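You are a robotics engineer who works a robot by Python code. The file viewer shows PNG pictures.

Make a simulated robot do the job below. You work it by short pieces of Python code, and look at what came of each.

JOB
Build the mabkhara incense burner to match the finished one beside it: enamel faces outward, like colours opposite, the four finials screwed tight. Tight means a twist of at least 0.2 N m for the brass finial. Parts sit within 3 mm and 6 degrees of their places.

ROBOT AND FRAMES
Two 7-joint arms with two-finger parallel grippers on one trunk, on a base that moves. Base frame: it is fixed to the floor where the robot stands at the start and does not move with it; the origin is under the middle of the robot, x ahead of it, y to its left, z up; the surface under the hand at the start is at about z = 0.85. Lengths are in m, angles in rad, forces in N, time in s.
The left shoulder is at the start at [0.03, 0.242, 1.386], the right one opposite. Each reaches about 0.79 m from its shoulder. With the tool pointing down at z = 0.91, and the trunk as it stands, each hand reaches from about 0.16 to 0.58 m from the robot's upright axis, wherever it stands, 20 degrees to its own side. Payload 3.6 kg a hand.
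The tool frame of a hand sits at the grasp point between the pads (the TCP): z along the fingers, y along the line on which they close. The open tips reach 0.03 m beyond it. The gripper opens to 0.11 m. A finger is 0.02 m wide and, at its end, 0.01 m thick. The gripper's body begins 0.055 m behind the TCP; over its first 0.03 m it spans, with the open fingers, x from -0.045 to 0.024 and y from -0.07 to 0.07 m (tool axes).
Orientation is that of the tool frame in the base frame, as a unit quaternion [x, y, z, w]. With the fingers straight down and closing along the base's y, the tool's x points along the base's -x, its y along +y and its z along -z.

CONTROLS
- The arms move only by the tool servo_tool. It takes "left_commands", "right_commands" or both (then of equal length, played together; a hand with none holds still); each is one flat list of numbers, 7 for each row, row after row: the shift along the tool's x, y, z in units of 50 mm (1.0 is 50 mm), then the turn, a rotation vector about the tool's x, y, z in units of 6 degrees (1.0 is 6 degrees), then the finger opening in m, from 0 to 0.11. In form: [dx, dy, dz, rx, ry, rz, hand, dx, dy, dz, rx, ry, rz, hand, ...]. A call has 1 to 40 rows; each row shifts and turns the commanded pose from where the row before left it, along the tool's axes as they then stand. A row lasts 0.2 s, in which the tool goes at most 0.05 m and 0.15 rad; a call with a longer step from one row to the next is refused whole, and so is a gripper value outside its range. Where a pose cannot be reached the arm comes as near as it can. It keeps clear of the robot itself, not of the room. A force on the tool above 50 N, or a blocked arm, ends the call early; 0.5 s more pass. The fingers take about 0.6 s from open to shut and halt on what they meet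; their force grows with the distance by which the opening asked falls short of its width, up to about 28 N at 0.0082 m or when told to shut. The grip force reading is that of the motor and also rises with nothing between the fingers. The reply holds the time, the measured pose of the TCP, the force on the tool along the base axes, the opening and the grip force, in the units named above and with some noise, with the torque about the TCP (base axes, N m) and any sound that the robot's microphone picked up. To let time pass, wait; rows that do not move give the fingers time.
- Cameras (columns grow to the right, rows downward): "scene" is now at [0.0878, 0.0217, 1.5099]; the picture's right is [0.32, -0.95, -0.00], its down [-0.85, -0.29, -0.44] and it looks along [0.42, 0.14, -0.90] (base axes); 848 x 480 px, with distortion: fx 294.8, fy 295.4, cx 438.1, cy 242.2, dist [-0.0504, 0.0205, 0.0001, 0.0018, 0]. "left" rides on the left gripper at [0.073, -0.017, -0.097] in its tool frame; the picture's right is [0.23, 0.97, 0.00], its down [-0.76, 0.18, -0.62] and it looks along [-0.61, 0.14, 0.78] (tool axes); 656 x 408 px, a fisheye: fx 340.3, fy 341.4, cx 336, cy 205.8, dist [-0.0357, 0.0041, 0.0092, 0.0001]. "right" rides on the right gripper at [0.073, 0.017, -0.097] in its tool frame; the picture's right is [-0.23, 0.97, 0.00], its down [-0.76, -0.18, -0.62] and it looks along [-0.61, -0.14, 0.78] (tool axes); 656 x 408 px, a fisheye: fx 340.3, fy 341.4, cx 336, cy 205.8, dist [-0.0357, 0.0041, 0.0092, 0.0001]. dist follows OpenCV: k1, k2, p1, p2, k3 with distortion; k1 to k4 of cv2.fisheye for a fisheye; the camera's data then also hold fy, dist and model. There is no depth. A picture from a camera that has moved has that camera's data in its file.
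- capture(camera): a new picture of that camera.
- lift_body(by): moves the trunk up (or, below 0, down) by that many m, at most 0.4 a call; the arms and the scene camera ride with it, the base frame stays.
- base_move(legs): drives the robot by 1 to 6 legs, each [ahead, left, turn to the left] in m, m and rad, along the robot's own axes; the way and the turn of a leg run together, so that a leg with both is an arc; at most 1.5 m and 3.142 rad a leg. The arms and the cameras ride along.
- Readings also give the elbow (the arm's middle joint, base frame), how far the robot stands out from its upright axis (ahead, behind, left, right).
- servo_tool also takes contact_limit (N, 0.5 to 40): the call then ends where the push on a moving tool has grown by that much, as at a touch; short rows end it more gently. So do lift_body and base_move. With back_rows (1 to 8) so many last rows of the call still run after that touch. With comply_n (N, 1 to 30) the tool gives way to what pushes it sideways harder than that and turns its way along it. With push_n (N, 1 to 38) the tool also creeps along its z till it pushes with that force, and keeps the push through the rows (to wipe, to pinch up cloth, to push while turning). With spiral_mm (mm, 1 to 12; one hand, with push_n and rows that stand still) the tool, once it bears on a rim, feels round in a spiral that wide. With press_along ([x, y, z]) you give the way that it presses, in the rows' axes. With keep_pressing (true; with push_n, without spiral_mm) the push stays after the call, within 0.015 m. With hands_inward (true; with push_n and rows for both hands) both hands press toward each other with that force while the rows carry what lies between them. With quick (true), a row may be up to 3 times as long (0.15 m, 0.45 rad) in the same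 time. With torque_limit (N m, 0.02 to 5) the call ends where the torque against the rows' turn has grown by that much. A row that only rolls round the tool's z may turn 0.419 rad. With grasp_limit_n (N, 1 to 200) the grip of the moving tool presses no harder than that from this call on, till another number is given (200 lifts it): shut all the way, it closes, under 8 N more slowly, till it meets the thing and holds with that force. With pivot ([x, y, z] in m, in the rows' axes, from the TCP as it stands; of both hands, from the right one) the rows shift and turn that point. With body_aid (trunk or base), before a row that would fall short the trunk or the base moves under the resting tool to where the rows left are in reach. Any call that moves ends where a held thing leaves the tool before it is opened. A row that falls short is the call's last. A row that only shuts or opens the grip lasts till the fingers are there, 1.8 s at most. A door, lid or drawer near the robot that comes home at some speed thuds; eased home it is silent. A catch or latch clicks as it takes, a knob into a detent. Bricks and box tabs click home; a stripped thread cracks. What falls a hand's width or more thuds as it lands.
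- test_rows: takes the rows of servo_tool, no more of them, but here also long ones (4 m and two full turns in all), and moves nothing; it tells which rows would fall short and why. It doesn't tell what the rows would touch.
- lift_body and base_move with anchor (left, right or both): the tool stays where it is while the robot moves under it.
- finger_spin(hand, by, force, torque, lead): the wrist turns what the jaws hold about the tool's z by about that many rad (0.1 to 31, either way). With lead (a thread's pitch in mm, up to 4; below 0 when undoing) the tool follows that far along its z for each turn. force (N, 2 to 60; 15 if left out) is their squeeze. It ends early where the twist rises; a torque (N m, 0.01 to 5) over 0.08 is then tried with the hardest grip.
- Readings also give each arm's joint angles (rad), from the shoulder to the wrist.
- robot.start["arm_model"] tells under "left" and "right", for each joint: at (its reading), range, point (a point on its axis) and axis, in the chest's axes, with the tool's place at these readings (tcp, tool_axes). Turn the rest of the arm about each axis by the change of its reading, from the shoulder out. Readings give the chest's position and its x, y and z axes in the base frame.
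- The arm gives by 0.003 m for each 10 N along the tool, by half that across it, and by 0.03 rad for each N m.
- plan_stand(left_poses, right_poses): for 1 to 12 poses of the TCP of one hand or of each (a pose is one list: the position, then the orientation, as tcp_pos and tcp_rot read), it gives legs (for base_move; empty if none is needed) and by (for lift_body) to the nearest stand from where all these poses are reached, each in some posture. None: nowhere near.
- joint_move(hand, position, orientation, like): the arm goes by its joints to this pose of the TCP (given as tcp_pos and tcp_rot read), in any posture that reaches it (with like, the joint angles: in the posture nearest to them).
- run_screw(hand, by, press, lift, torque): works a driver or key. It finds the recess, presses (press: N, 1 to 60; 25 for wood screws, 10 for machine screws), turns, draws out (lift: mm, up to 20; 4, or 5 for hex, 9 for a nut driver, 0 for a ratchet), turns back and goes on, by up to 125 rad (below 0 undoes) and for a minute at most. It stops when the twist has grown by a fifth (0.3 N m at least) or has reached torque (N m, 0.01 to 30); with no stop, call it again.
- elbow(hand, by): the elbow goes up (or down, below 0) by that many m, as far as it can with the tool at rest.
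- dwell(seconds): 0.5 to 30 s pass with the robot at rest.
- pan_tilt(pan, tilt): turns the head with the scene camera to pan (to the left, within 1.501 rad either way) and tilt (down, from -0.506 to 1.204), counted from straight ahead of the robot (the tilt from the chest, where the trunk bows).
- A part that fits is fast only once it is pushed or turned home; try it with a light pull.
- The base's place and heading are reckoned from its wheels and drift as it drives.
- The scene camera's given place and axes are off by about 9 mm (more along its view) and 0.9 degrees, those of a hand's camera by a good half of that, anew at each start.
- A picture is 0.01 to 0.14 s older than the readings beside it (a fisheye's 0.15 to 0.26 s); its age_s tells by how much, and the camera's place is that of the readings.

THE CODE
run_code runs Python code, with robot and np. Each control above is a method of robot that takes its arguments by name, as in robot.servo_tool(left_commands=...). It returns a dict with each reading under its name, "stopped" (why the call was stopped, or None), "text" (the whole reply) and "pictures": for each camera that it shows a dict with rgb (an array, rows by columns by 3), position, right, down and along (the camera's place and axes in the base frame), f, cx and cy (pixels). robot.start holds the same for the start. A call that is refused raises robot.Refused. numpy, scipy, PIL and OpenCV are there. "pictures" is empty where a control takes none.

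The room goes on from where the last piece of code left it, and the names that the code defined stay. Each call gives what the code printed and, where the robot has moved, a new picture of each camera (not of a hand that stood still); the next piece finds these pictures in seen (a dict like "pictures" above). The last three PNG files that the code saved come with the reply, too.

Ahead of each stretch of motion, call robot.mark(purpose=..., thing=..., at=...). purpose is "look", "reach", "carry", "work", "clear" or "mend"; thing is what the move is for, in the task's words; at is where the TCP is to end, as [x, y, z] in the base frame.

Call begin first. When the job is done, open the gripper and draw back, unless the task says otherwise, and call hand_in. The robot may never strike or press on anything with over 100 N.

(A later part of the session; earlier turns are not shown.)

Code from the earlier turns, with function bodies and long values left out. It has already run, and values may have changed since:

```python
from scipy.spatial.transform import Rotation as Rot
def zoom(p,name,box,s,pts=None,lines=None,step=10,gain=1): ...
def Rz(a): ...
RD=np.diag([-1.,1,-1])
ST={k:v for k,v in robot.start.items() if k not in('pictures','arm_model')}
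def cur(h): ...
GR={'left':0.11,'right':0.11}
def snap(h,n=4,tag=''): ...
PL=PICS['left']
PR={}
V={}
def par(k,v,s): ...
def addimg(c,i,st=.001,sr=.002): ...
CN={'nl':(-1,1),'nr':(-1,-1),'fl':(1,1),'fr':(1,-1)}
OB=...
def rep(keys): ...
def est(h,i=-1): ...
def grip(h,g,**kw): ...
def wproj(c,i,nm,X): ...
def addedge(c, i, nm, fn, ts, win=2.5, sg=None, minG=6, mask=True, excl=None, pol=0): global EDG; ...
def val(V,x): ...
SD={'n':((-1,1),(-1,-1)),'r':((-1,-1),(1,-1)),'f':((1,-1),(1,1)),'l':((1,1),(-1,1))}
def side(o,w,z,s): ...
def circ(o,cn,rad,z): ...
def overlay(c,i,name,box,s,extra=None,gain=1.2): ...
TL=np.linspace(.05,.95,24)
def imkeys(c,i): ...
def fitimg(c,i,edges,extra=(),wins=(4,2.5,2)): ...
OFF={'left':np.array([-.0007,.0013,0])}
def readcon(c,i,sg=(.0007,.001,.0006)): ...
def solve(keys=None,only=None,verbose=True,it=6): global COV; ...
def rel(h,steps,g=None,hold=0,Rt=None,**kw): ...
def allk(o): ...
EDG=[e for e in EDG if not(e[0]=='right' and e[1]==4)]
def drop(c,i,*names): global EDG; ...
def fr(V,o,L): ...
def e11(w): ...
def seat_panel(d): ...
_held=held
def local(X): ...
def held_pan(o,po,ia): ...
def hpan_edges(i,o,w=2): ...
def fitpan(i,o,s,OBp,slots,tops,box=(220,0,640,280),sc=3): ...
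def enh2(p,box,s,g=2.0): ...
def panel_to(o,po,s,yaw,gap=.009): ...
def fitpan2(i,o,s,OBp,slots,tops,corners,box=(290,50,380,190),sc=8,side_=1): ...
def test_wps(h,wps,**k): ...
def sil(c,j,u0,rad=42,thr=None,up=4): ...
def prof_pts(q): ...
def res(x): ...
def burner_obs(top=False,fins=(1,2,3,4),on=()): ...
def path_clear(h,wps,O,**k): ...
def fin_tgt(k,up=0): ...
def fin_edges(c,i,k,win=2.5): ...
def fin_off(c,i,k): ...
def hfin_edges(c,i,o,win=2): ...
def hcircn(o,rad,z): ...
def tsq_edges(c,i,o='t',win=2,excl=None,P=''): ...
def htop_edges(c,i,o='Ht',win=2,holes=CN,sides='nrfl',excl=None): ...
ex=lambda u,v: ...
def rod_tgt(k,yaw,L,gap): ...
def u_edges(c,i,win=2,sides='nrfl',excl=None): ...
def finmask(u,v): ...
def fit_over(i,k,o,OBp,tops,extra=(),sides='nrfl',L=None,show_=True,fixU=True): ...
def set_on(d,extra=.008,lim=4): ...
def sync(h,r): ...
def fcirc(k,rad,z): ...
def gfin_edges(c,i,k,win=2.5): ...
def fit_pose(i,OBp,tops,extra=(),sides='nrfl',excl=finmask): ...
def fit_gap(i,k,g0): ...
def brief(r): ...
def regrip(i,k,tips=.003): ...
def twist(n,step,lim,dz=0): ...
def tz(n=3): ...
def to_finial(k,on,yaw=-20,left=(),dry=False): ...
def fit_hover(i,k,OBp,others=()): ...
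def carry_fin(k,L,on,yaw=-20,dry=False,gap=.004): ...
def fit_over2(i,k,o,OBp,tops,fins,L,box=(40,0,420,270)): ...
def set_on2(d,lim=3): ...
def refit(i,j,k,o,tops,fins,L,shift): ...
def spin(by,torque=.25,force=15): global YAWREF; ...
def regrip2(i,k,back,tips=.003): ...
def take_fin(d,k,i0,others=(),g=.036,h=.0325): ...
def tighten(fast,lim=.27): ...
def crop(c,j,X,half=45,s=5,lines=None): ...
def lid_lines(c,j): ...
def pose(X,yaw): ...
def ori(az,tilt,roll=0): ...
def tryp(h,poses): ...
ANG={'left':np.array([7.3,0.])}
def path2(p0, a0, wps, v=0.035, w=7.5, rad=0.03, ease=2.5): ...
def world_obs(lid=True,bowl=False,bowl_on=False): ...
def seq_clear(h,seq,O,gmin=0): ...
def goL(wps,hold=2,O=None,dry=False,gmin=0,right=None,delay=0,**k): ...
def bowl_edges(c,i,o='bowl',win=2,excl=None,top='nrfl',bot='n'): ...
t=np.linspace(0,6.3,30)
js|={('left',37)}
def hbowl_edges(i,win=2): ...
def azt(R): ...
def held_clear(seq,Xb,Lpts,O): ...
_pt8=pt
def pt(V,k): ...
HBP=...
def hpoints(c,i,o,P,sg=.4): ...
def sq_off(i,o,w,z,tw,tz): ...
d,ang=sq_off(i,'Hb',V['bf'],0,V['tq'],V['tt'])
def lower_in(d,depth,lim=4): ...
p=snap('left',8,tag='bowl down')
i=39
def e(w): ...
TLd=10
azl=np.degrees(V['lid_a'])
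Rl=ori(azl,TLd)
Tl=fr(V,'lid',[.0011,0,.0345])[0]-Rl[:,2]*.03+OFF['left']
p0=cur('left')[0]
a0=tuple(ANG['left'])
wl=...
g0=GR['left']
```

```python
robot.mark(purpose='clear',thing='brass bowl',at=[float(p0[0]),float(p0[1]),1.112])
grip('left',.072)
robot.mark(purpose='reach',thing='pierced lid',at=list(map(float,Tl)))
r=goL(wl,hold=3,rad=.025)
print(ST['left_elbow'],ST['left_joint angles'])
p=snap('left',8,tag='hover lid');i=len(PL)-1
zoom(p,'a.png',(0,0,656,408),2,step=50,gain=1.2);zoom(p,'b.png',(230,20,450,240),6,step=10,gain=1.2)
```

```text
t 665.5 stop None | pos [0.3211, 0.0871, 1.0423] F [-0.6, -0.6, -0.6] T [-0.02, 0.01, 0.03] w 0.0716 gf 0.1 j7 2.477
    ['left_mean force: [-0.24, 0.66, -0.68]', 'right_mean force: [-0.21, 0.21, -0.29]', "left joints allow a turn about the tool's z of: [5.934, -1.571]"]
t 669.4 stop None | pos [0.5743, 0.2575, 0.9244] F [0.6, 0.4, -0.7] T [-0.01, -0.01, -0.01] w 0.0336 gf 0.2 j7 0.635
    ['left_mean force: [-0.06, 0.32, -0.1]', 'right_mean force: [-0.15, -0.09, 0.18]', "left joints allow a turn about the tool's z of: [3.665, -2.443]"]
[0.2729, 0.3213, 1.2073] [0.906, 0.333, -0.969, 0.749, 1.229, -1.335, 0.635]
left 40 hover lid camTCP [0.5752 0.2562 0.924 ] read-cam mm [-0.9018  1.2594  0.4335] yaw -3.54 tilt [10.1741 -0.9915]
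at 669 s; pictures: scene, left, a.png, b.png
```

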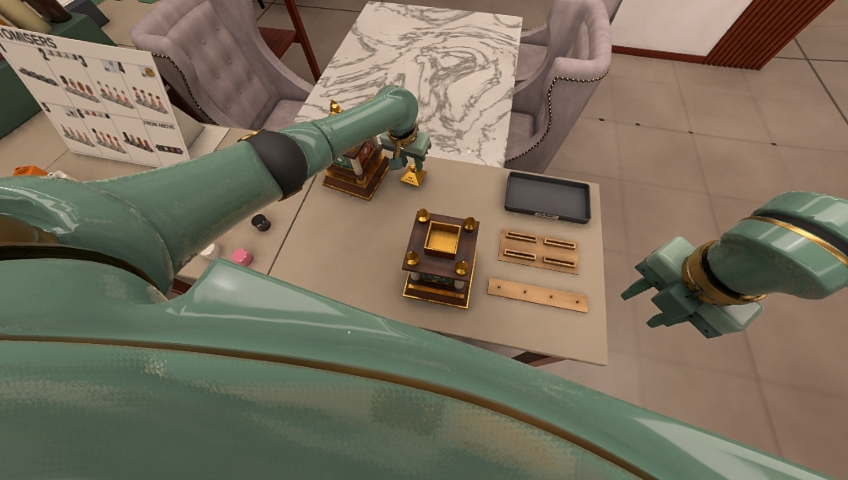

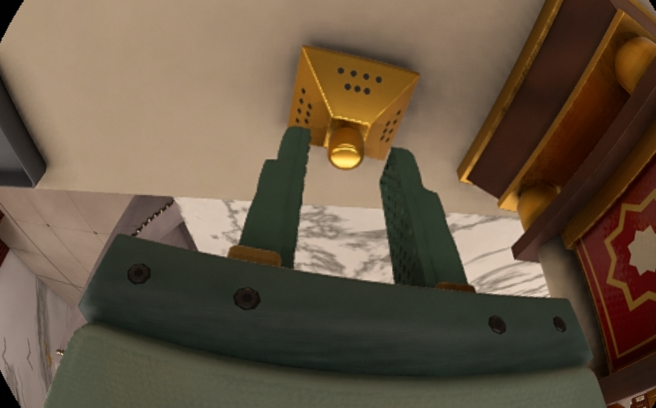

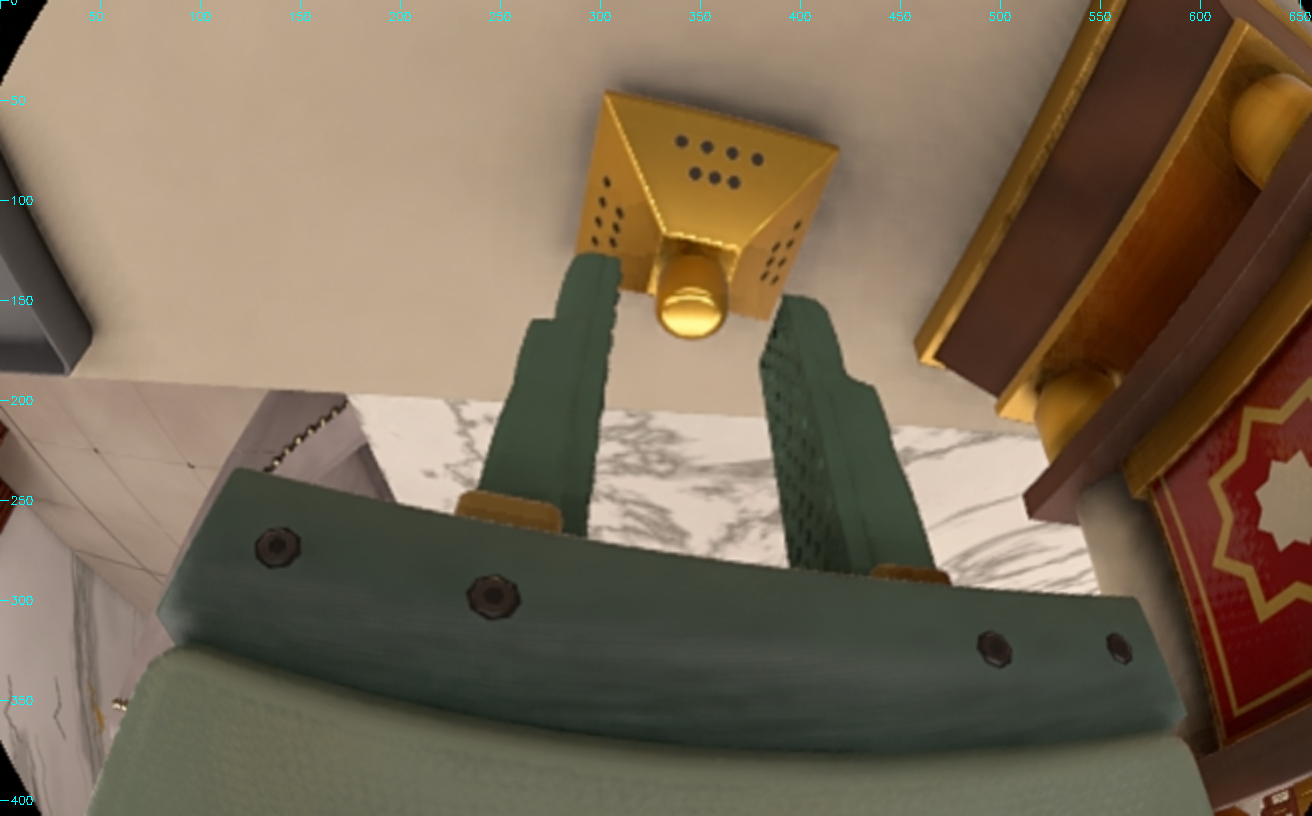

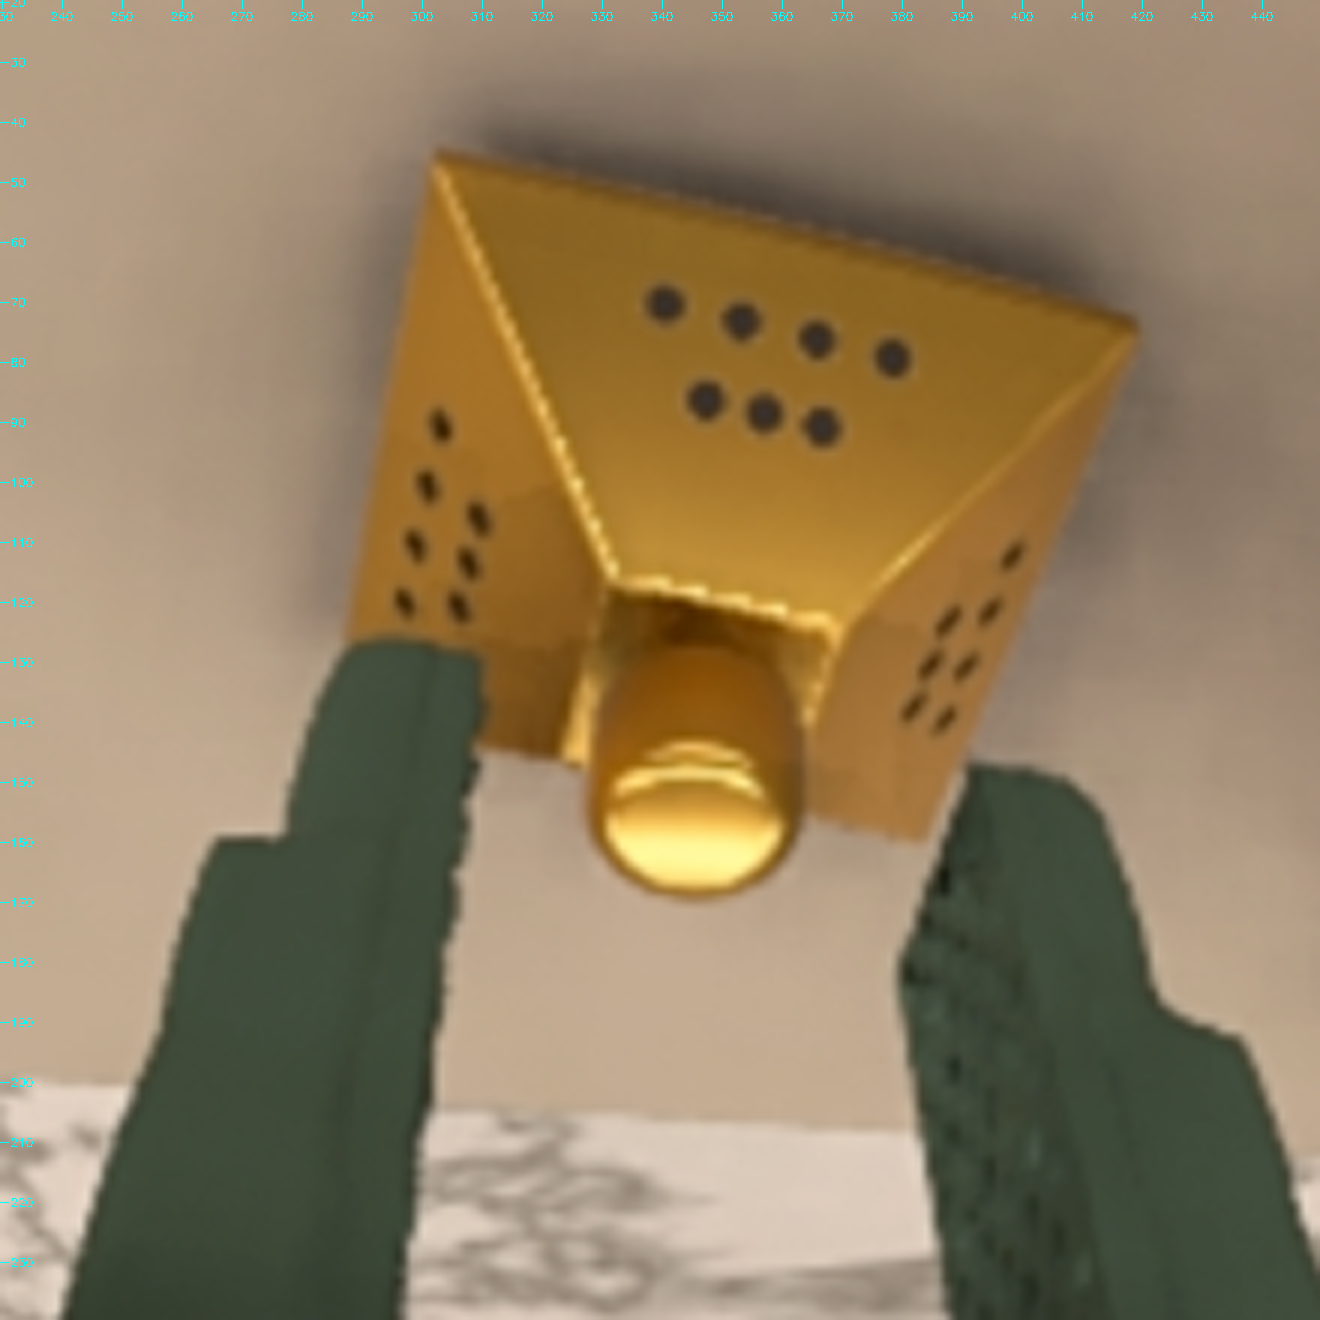

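```python
i=40;addimg('left',i,.0016,.002);readcon('left',i,sg=(.001,.001,.001))
OB[('left',i)]={'lid_nr':(301.7,46.5),'lid_nl':(419.5,75.3),'lid_fl':(383.7,159.5),'lt_nr':(331.3,116.3),'lt_nl':(370,124),'lt_fr':(323,146.3)}
PR['lids']=(.029,.0002)
for j in(28,42,45,49): drop('right',j,'lknob');OB[('right',j)].pop('lknob',None)
js2=js|{('left',40)};ks=['lid_x','lid_y','lid_a','lids','lidh','ltw','lth']+imkeys('left',40)
solve(ks,only=js2)
for w in(2,1.5):
    addedge('left',i,'lidr',side('lid','lids','lidh','r'),TL,w);addedge('left',i,'lidl',side('lid','lids','lidh','l'),TL,w);solve(ks,only=js2)
rep(ks)
overlay('left',i,'a.png',(270,30,440,190),8,extra=[('w',circ('lid',None,.0078,z)(V,t)) for z in(.036,.0455)]+[('w',circ('lid',None,.0062,.0473)(V,t))]+[('w',side('lid',a,b,s)(V,np.linspace(0,1,5))) for s in 'nrfl' for a,b in(('lids','lidh'),('ltw','lth'))])
T,Rt=est('left',i);Tg=fr(V,'lid',[.0011,0,V['lth']+.003])[0]-Rt[:,2]*.03;d=Tg-T;print(d*1000,azt(Rt),np.degrees(V['lid_a']))
```

```text
rms 1.5 med 0.57 prior chi2 1.0
rms 1.47 med 0.54 prior chi2 1.0
rms 1.47 med 0.54 prior chi2 1.0
lid_x=579.20±0.30  lid_y=255.06±0.28  lid_a=-3.68±0.13  lids=28.88±0.10  lidh=7.75±0.37  ltw=8.83±0.07  lth=31.80±0.30  left#40_t0=0.77±0.30  left#40_t1=0.28±0.27  left#40_t2=-0.21±0.40  left#40_r0=-0.01±0.11  left#40_r1=-0.02±0.11  left#40_r2=-0.03±0.10
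[-1.0058 -0.9973 -8.7382] (np.float64(-3.5643044657680742), np.float64(10.289664908593826), np.float64(-0.37751493208583775)) -3.6822046737320924
at 669 s; pictures: a.png
```

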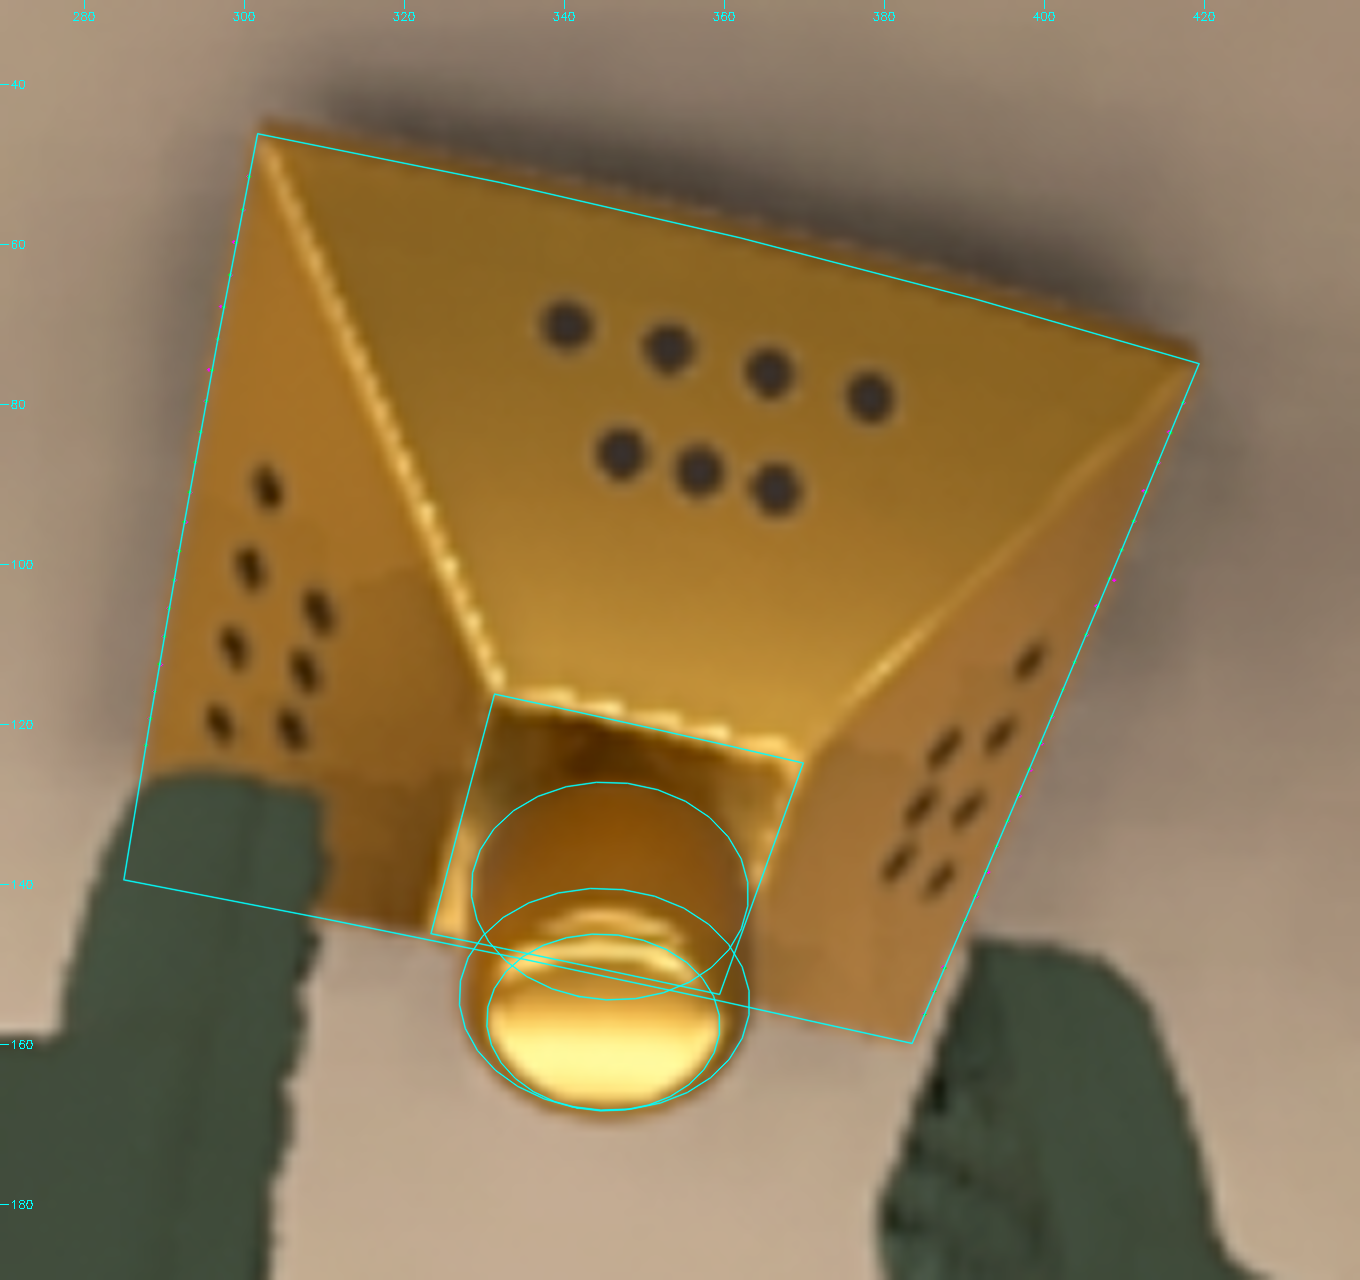

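```python
r=rel('left',[d*.6,d*.4],g=.027)
r=grip('left',0.0)
p=snap('left',8,tag='gripped lid');i=len(PL)-1
zoom(p,'b.png',(250,30,450,230),6,step=10,gain=1.2)
```

```text
t 670.1 stop None | pos [0.5739, 0.2556, 0.9163] F [0.4, 0.7, -0.3] T [-0.02, 0.06, 0.03] w 0.0265 gf 0.0 j7 0.607
    ["left joints allow a turn about the tool's z of: [3.665, -2.443]"]
t 670.7 stop None | pos [0.5742, 0.2555, 0.9159] F [-0.7, 0.3, 0.5] T [0.01, 0.01, 0.0] w 0.0145 gf 28.3 j7 0.602
    ['left_mean force: [-0.05, 0.18, 0.31]', 'right_mean force: [0.24, -0.04, -0.09]', "left joints allow a turn about the tool's z of: [3.665, -2.443]"]
left 41 gripped lid camTCP [0.5753 0.2551 0.9161] read-cam mm [-1.0536  0.4246 -0.2053] yaw -3.59 tilt [10.1325 -0.9838]
at 671 s; pictures: scene, left, b.png
```

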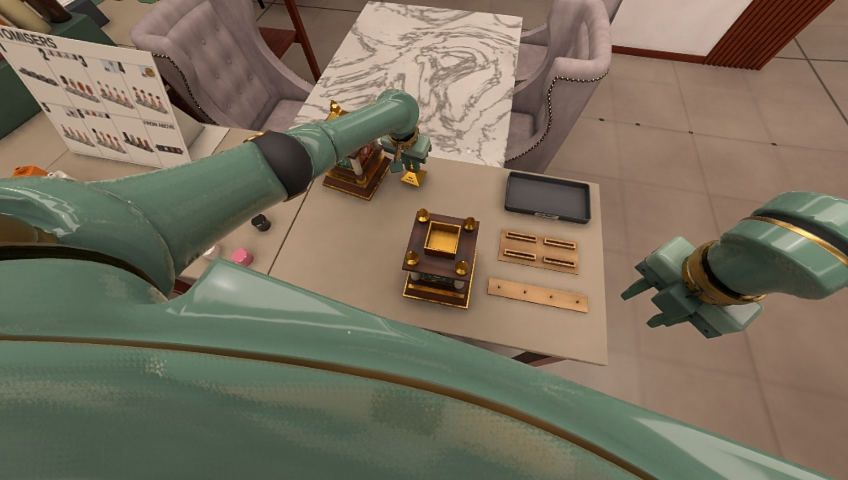

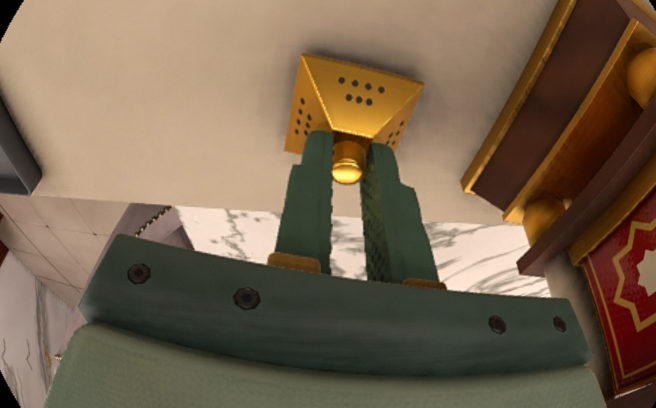

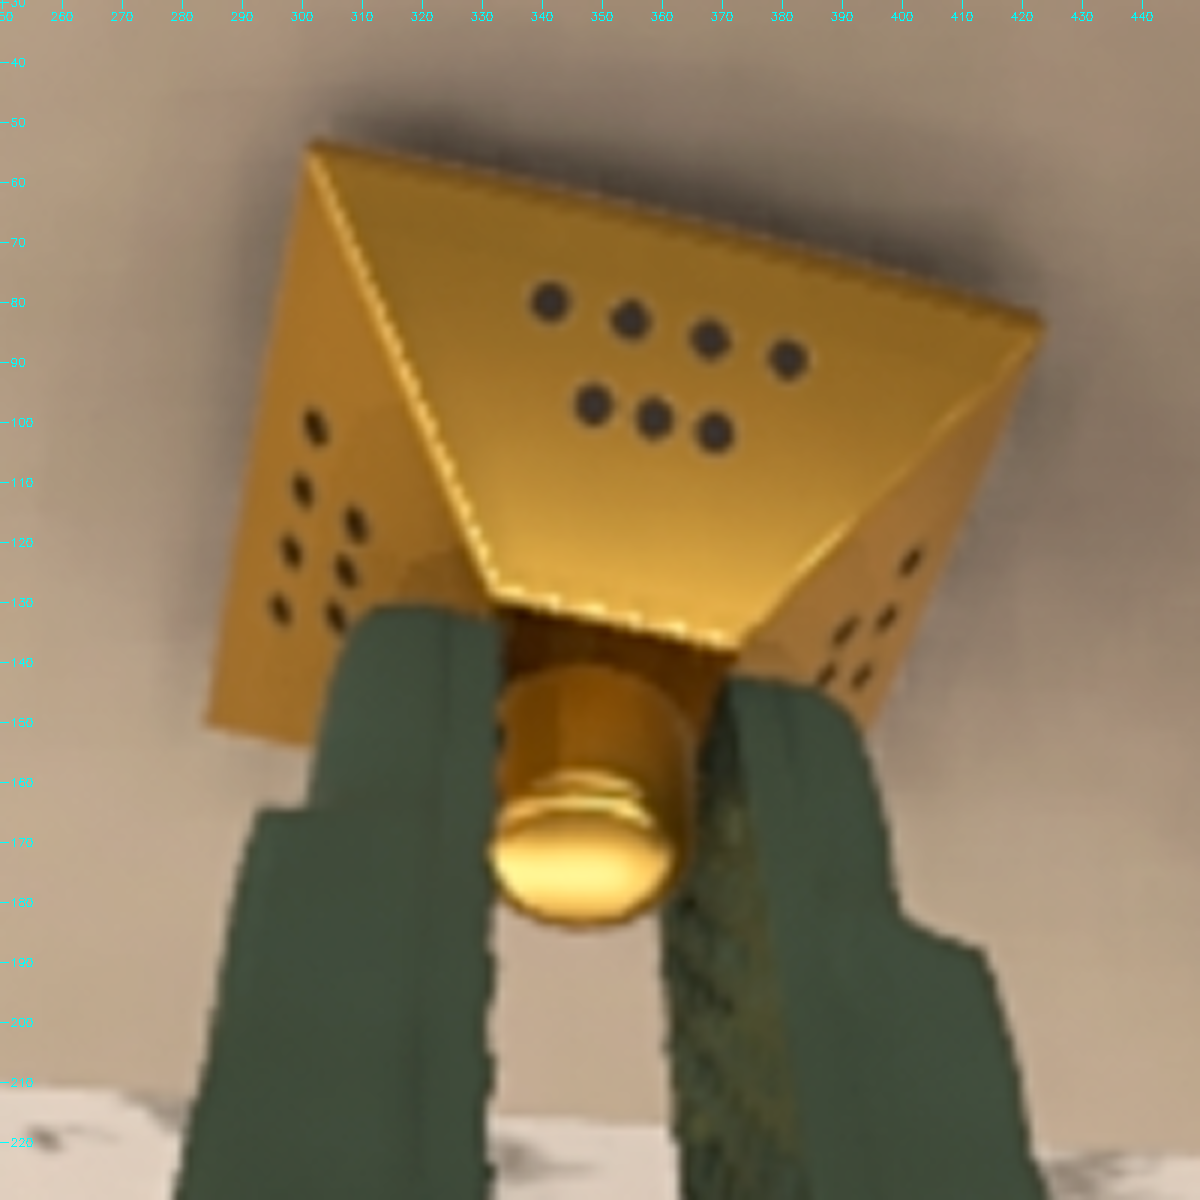

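```python
from PIL import Image
Image.fromarray(np.clip(PL[41]['rgb'],0,255).astype(np.uint8)).resize((1312,816),Image.BICUBIC).save('a.png')
print(ST['left_tcp_pos'],ST['left_tcp_rot'],ANG,GR)
print([ (k,list(v)) for k,v in OB.items() if k[0]=='left' and k[1]>=36])
print([(e[1],e[2]) for e in EDG if e[0]=='left' and e[1]>=36])
```

```text
[0.5742, 0.2555, 0.9159] [0.03, 0.996, -0.006, 0.088] {'left': array([-3.7393, 10.    ])} {'left': 0.0, 'right': 0.04}
[(('left', 36), ['wt_nr', 'wt_nl', 'wt_fl', 'wt_fr', 'wb_nr', 'wb_nl', 'lid_nr', 'lid_nl', 'lid_fr', 'lt_nr', 'lt_nl', 'lt_fr']), (('left', 37), ['wt_nr', 'wt_nl', 'wt_fl', 'wt_fr', 'wb_nr', 'wb_nl', 'wf_nr', 'wf_nl', 'lid_nr', 'lid_nl', 'lid_fr', 'lt_nr', 'lt_nl', 'lt_fr']), (('left', 38), ['gt_nr', 'gt_nl', 'gt_fl', 'uq_nr', 'uq_nl', 'ut_nl']), (('left', 39), ['gt_nr', 'gt_nl', 'gt_fl', 'ut_nl']), (('left', 40), ['lid_nr', 'lid_nl', 'lid_fl', 'lt_nr', 'lt_nl', 'lt_fr'])]
[(36, 'bowltn'), (36, 'bowltr'), (36, 'bowltf'), (36, 'bowltl'), (36, 'bowlbn'), (37, 'bowltn'), (37, 'bowltr'), (37, 'bowltf'), (38, 'Un'), (38, 'Uqn'), (38, 'Ul'), (38, 'Ur'), (38, 'Gnrsh'), (38, 'Gnrtip'), (38, 'Gnlsh'), (38, 'Gnltip'), (38, 'Hbpts'), (38, 'Hbtn'), (38, 'Hbtr'), (38, 'Hbtf'), (39, 'Un'), (39, 'Gnrsh'), (39, 'Gnrtip'), (39, 'Gnlsh'), (39, 'Gnltip'), (40, 'lidr'), (40, 'lidl')]
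at 671 s; pictures: a.png
```

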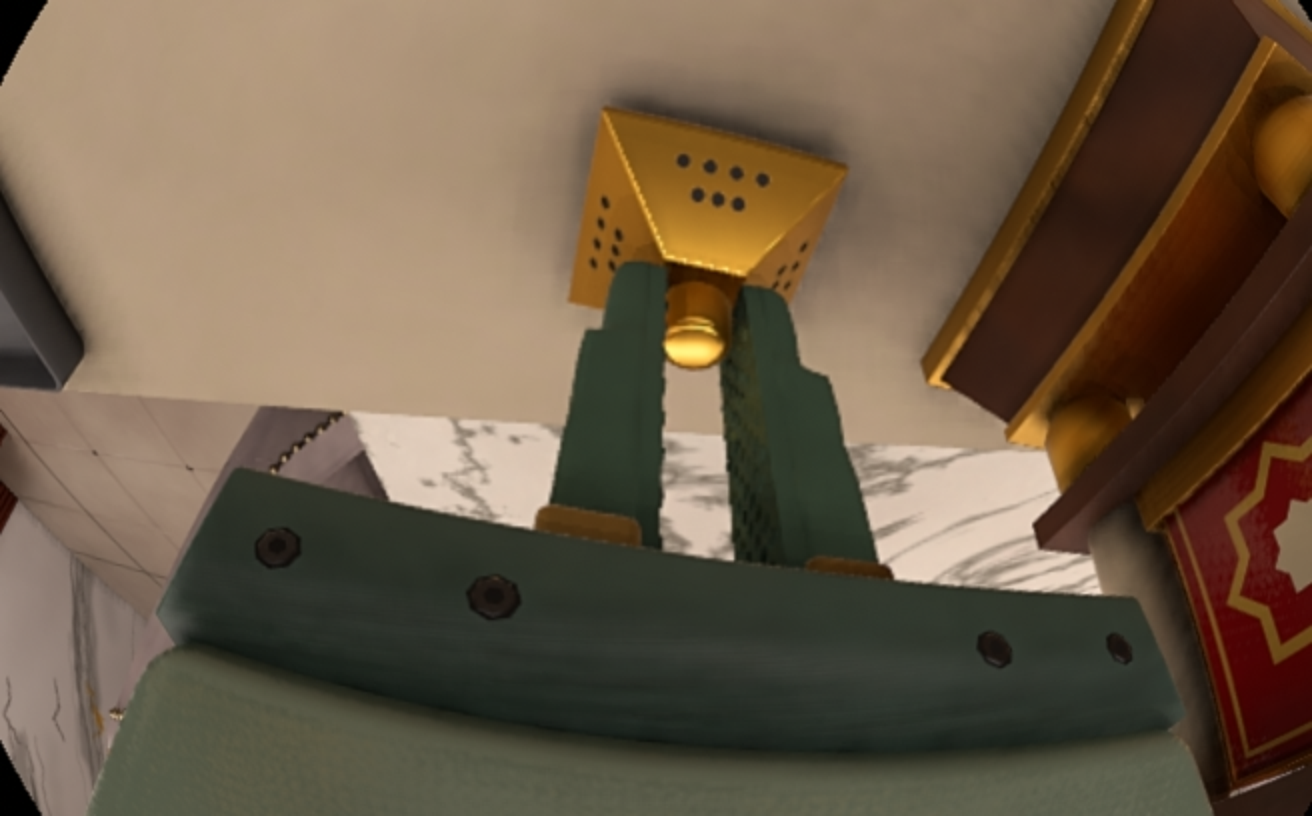

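```python
zoom(PL[41],'a.png',(270,40,440,200),6,step=10)
print(OB[('left',40)])
print([k for k in V if k.startswith('left#40')], {k:V[k] for k in V if k.startswith('left#40')})
```

```text
{'lid_nr': (301.7, 46.5), 'lid_nl': (419.5, 75.3), 'lid_fl': (383.7, 159.5), 'lt_nr': (331.3, 116.3), 'lt_nl': (370, 124), 'lt_fr': (323, 146.3)}
['left#40_t0', 'left#40_r0', 'left#40_t1', 'left#40_r1', 'left#40_t2', 'left#40_r2'] {'left#40_t0': 0.0007663156740687274, 'left#40_r0': -0.0001858783642625665, 'left#40_t1': 0.00027503847007108657, 'left#40_r1': -0.0003147031550221968, 'left#40_t2': -0.0002075380240063171, 'left#40_r2': -0.00048567589824683236}
at 671 s; pictures: a.png
```

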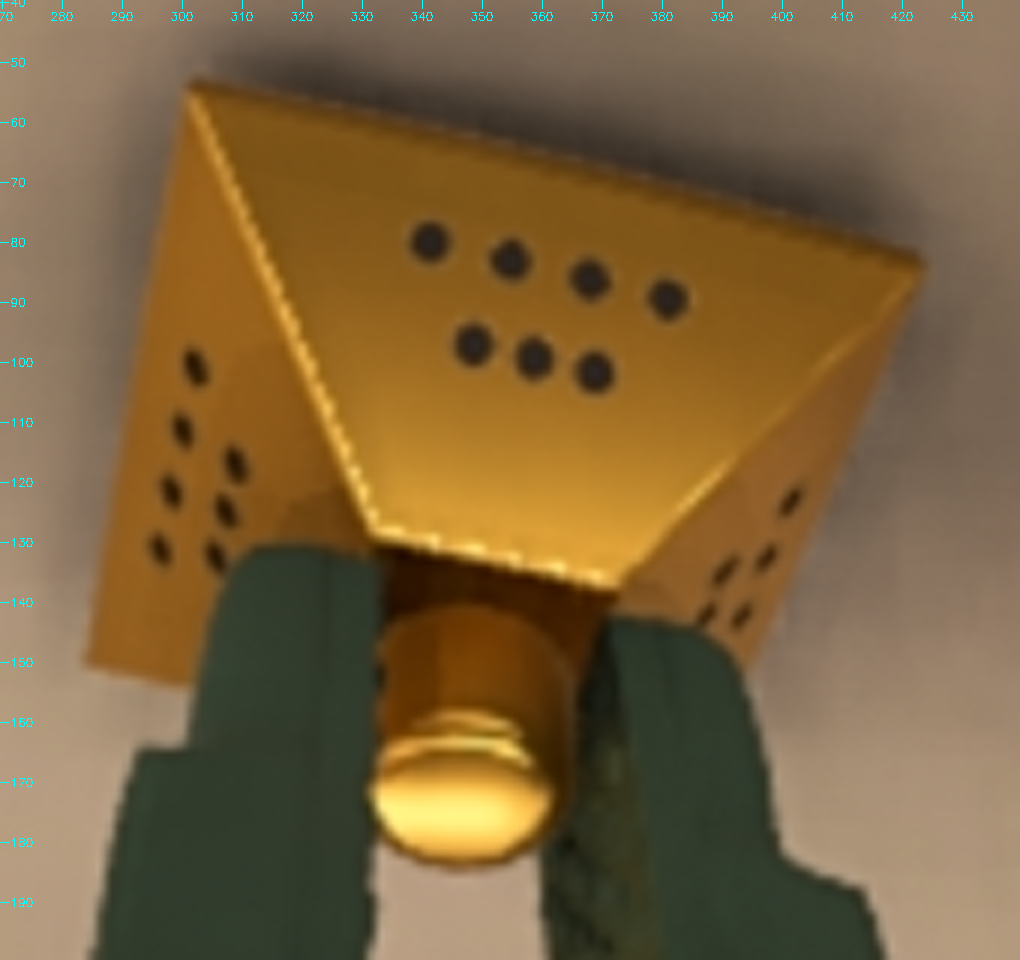

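```python
addimg('left',41,.0015,.001);readcon('left',41)
OB[('left',41)]={'lid_nr':(301,55),'lid_nl':(423.7,84.5),'lid_fr':(283.7,150.3),'lt_nr':(332,129),'lt_nl':(373,137.5)}
solve(imkeys('left',41),only={('left',41)});rep(imkeys('left',41))
T,Rt=est('left',41);print(T,np.array(ST['left_tcp_pos'])-T, azt(Rt))
X=Rt.T@(fr(V,'lid',[0,0,0])[0]-T);print('X',X*1000)
rv=Rot.from_matrix(Rt.T@Rz(np.degrees(V['lid_a']))@RD.T).as_rotvec();print(rv)
_held('Hl',*X,s=(.002,.001,.001),sr=(.01,.03,.01))
for j in range(3): V[f'Hl_r{j}']=rv[j];PR[f'Hl_r{j}']=(rv[j],PR[f'Hl_r{j}'][1])
hpoints('left',41,'Hl',{(-1,-1,'lids','lidh'):(301,55),(-1,1,'lids','lidh'):(423.7,84.5),(1,-1,'lids','lidh'):(283.7,150.3),(-1,-1,'ltw','lth'):(332,129),(-1,1,'ltw','lth'):(373,137.5)})
print([(e[2],np.round(wproj('left',41,e[2],e[3](V))[::2]-e[4][::2],2)) for e in EDG if e[0]=='left' and e[1]==41])
EDG[:]=[e for e in EDG if not(e[0]=='left' and e[1]==41)]
Uc=fr(V,'U',[0,0,V['tt']+V['bt']-V['bb']])[0];print('rim centre',Uc, np.degrees(V['U_a']))
print(OFF)
azT=np.degrees(V['U_a'])-0.26+(ANG['left'][0]-np.degrees(V['lid_a']))
tgt=Uc+np.array([0.00085,-0.0005,0.007])-ori(azT,10)@X+OFF['left'];print(azT,tgt)
p=cur('left')[0]
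wps=[(p+[-.006,-.008,.06],(-3.74,10),0),(np.array([.52,.205,1.09]),(-1,10),0),(np.array([.43,.15,1.15]),(4,10),0),(np.array([tgt[0],tgt[1],1.145]),(azT,10),0),(tgt,(azT,10),0)]
O=world_obs(lid=False,bowl_on=True)
seq=path2(p,ANG['left'],wps)
l=np.linspace(0,1,15)
Lp=np.vstack([np.c_[(np.array(SD[s][0])+(np.array(SD[s][1])-np.array(SD[s][0]))*l[:,None])*w,np.full(15,z)] for s in 'nrfl' for w,z in((.0289,.0077),(.027,0),(.019,.02))])
print(held_clear(seq,X,Lp,O))
goL(wps,O=O,dry=True,gmin=.0145)
for q,Q,g in seq: print(np.round(q,3), np.round(q+Q@X,3))
```

```text
rms 0.55 med 0.32 prior chi2 0.3
left#41_t0=-0.04±0.27  left#41_t1=0.38±0.14  left#41_t2=-0.62±0.39  left#41_r0=0.01±0.06  left#41_r1=-0.00±0.06  left#41_r2=-0.00±0.06
[0.5752 0.2555 0.9155] [-0.001   0.      0.0004] (np.float64(-3.595848807475524), np.float64(10.22860589657483), np.float64(-0.3436832159123822))
X [ 7.563   0.2463 64.4701]
[-0.0058  0.1785  0.002 ]
[('Hlpts', array([[ 0.18, -0.19],
       [-0.16,  0.16],
       [ 0.59, -0.06],
       [ 0.22, -0.08],
       [-0.68,  0.24]]))]
rim centre [0.3322 0.0902 1.0363] 7.2238388224491885
{'left': array([-0.0007,  0.0013,  0.    ]), 'right': array([-0.0005,  0.0007,  0.0001])}
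6.9067776529191445 [0.3286 0.0903 1.1081]
[(7.5, 'bowlon'), (13.0, 'Ffr'), (13.1, 'Ffl'), (14.4, 'Fnl'), (14.4, 'Fnr')]
15 [(19.4, 'model', 'upper'), (19.6, 'model', 'body'), (41.9, 'bowlon', 'tip+'), (42.2, 'bowlon', 'tip-'), (45.8, 'Ffr', 'tip-'), (46.0, 'Ffl', 'tip+'), (46.5, 'Fnr', 'tip-'), (64.7, 'model', 'fin+')]
every row is in reach
[0.573 0.254 0.926] [0.577 0.254 0.861]
[0.571 0.251 0.95 ] [0.574 0.251 0.885]
[0.564 0.244 0.984] [0.568 0.244 0.919]
[0.552 0.233 1.015] [0.556 0.233 0.95 ]
[0.539 0.222 1.045] [0.543 0.222 0.98 ]
[0.526 0.21  1.075] [0.529 0.21  1.01 ]
[0.505 0.196 1.099] [0.509 0.196 1.034]
[0.48  0.18  1.117] [0.483 0.181 1.052]
[0.454 0.164 1.134] [0.457 0.165 1.069]
[0.426 0.148 1.147] [0.43  0.148 1.082]
[0.396 0.13  1.148] [0.4   0.131 1.084]
[0.366 0.112 1.147] [0.37  0.113 1.082]
[0.337 0.095 1.14 ] [0.341 0.096 1.075]
[0.329 0.09  1.119] [0.332 0.091 1.054]
[0.329 0.09  1.108] [0.332 0.091 1.043]
at 671 s; pictures: scene
```

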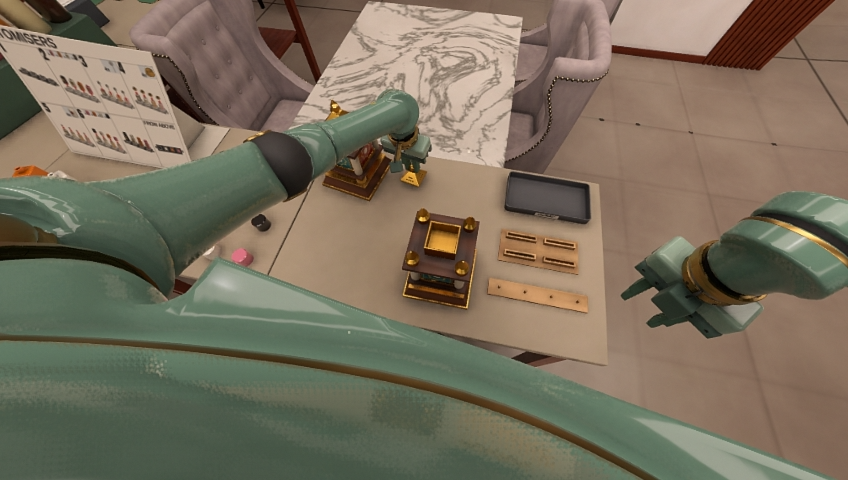

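```python
robot.mark(purpose='carry',thing='pierced lid',at=[float(tgt[0]),float(tgt[1]),float(tgt[2]-.0127)])
r=goL(wps,hold=2)
p=snap('left',4,'lid over bowl')
Image.fromarray(PL[-1]['rgb']).resize((1312,816),Image.BICUBIC).save('a.png')
```

```text
t 674.2 stop None | pos [0.3272, 0.0916, 1.1098] F [0.3, -0.7, -0.6] T [-0.01, -0.03, 0.04] w 0.0145 gf 28.0 j7 2.508
    ['left_mean force: [-0.07, -0.17, -0.05]', 'right_mean force: [0.03, -0.02, 0.3]', "left joints allow a turn about the tool's z of: [5.76, -0.524]"]
left 42 lid over bowl camTCP [0.3288 0.0902 1.1083] read-cam mm [-1.5941  1.4045  1.5009] yaw 6.99 tilt [9.7907 1.1573]
at 674 s; pictures: scene, left, a.png
```

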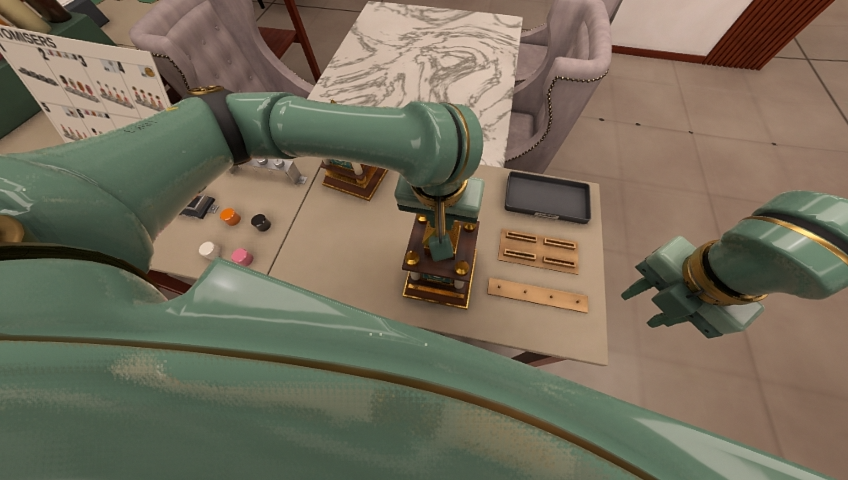

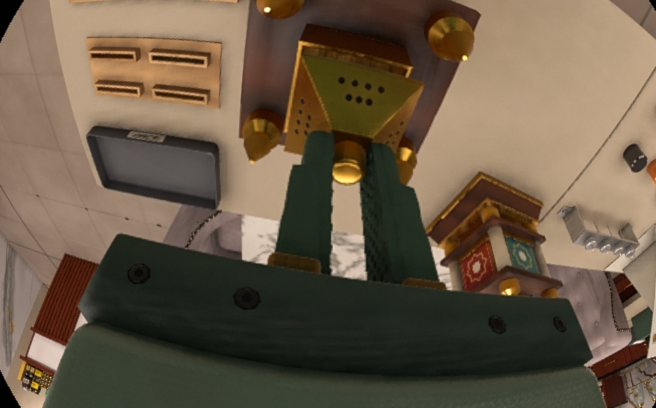

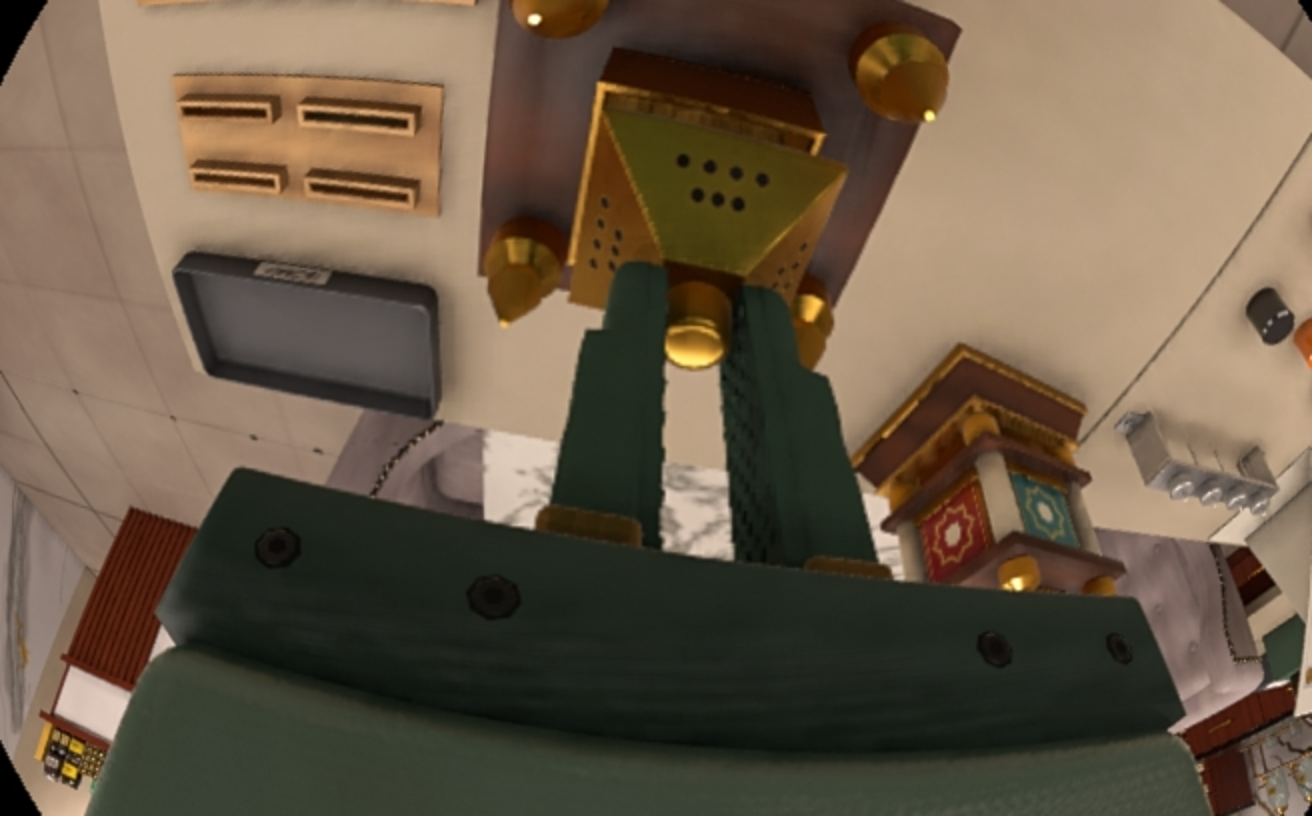

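```python
zoom(PL[42],'a.png',(230,0,370,180),6,step=10,gain=1.3)
zoom(PL[42],'b.png',(360,0,500,180),6,step=10,gain=1.3)
```

```text
at 674 s; pictures: a.png, b.png
```

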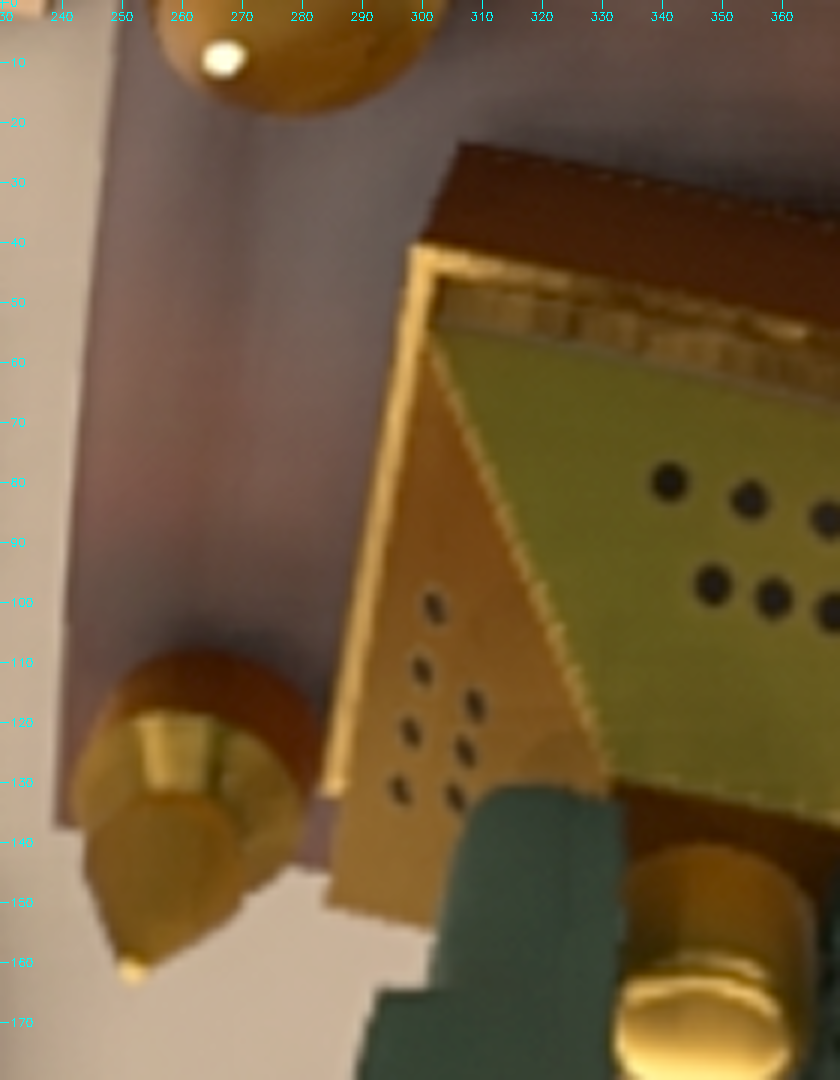

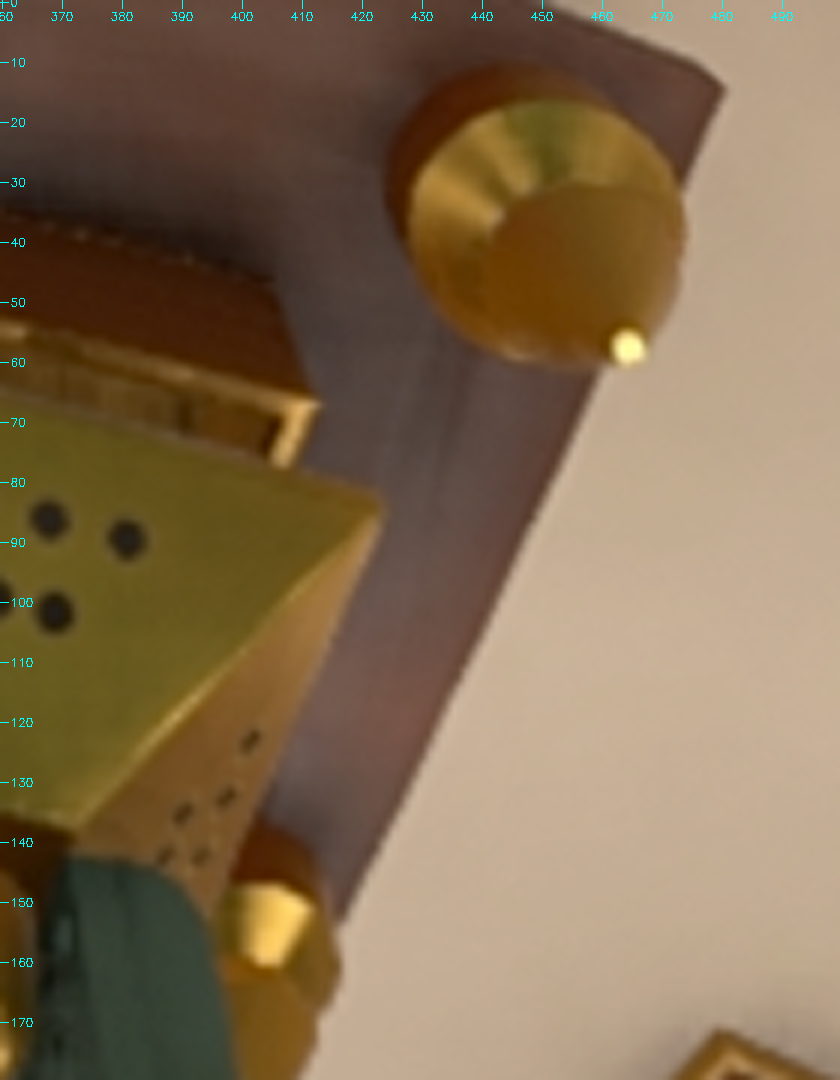

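```python
i=42
addimg('left',i,.002,.002);readcon('left',i,sg=(.001,.001,.001))
_pt_old=pt
def pt(V,k):
    if k.startswith('ur_'):
        s=CN[k[3:]];a=V['Ba'];c,sn=np.cos(a),np.sin(a);x,y=s[0]*V['bw'],s[1]*V['bw']
        return fr(V,'U',[V['Bx']+c*x-sn*y,V['By']+sn*x+c*y,V['Bz']])[0]
    return _pt_old(V,k)
par('Bx',0.0008,.0006);par('By',-0.0006,.0006);par('Ba',np.radians(-.26),.008);par('Bz',V['tt']+V['bt']-V['bb'],.0007)
OB[('left',i)]={'gt_nr':(267,9),'gt_nl':(464.5,57.2),'gt_fr':(251.7,161.2),'ut_nl':(480.7,14.3),'ut_fr':(238.6,137.2),'ur_nr':(298,40),'ur_nl':(413.2,66.4),'ur_fr':(283.6,132)}
hpoints('left',i,'Hl',{(-1,-1,'lids','lidh'):(301,55),(-1,1,'lids','lidh'):(423.7,84.5),(1,-1,'lids','lidh'):(283.7,150.3),(-1,-1,'ltw','lth'):(332,129),(-1,1,'ltw','lth'):(373,137.5)})
solve(imkeys('left',i)+['Bx','By','Ba','Bz'],only={('left',i)});rep(imkeys('left',i)+['Bx','By','Ba','Bz'])
for k,u in OB[('left',i)].items(): print(k,np.round(wproj('left',i,k,pt(V,k)[None])[0]-u,2))
T,Rt=est('left',i);print(T,azt(Rt),np.array(ST['left_tcp_pos'])-T)
F=np.array([T+Rt@fr(V,'Hl',[s[0]*V['bw'],s[1]*V['bw'],0])[0] for s in CN.values()]);H=np.array([pt(V,'ur_'+k) for k in CN])
D=H-F;r_=(F-F.mean(0))[:,:2];print(D*1000,D.mean(0)*1000,np.degrees((r_[:,0]*D[:,1]-r_[:,1]*D[:,0]).sum()/(r_**2).sum()))
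```

```text
rms 0.61 med 0.35 prior chi2 3.2
left#42_t0=-0.10±0.23  left#42_t1=1.87±0.21  left#42_t2=1.33±0.34  left#42_r0=0.03±0.11  left#42_r1=-0.02±0.10  left#42_r2=-0.02±0.08  Bx=0.14±0.32  By=-0.67±0.23  Ba=1.37±4.47  Bz=39.29±0.52
gt_nr [ 0.04 -0.1 ]
gt_nl [0.  0.1]
gt_fr [ 0.04 -0.09]
ut_nl [ 0.2  -0.18]
ut_fr [0.01 0.24]
ur_nr [0.54 0.21]
ur_nl [-0.34  0.13]
ur_fr [-0.27 -0.02]
[0.3287 0.0921 1.1096] (np.float64(6.973337437439849), np.float64(9.92790512494126), np.float64(-0.017340977215835645)) [-0.0015 -0.0005  0.0002]
[[-0.0944 -3.4327 -8.9562]
 [ 0.3261 -3.3813 -8.6251]
 [-0.1457 -3.0139 -8.6504]
 [ 0.2748 -2.9626 -8.3192]] [ 0.0902 -3.1976 -8.6377] 0.41607978443828
at 674 s; pictures: none, as the robot has not moved
```

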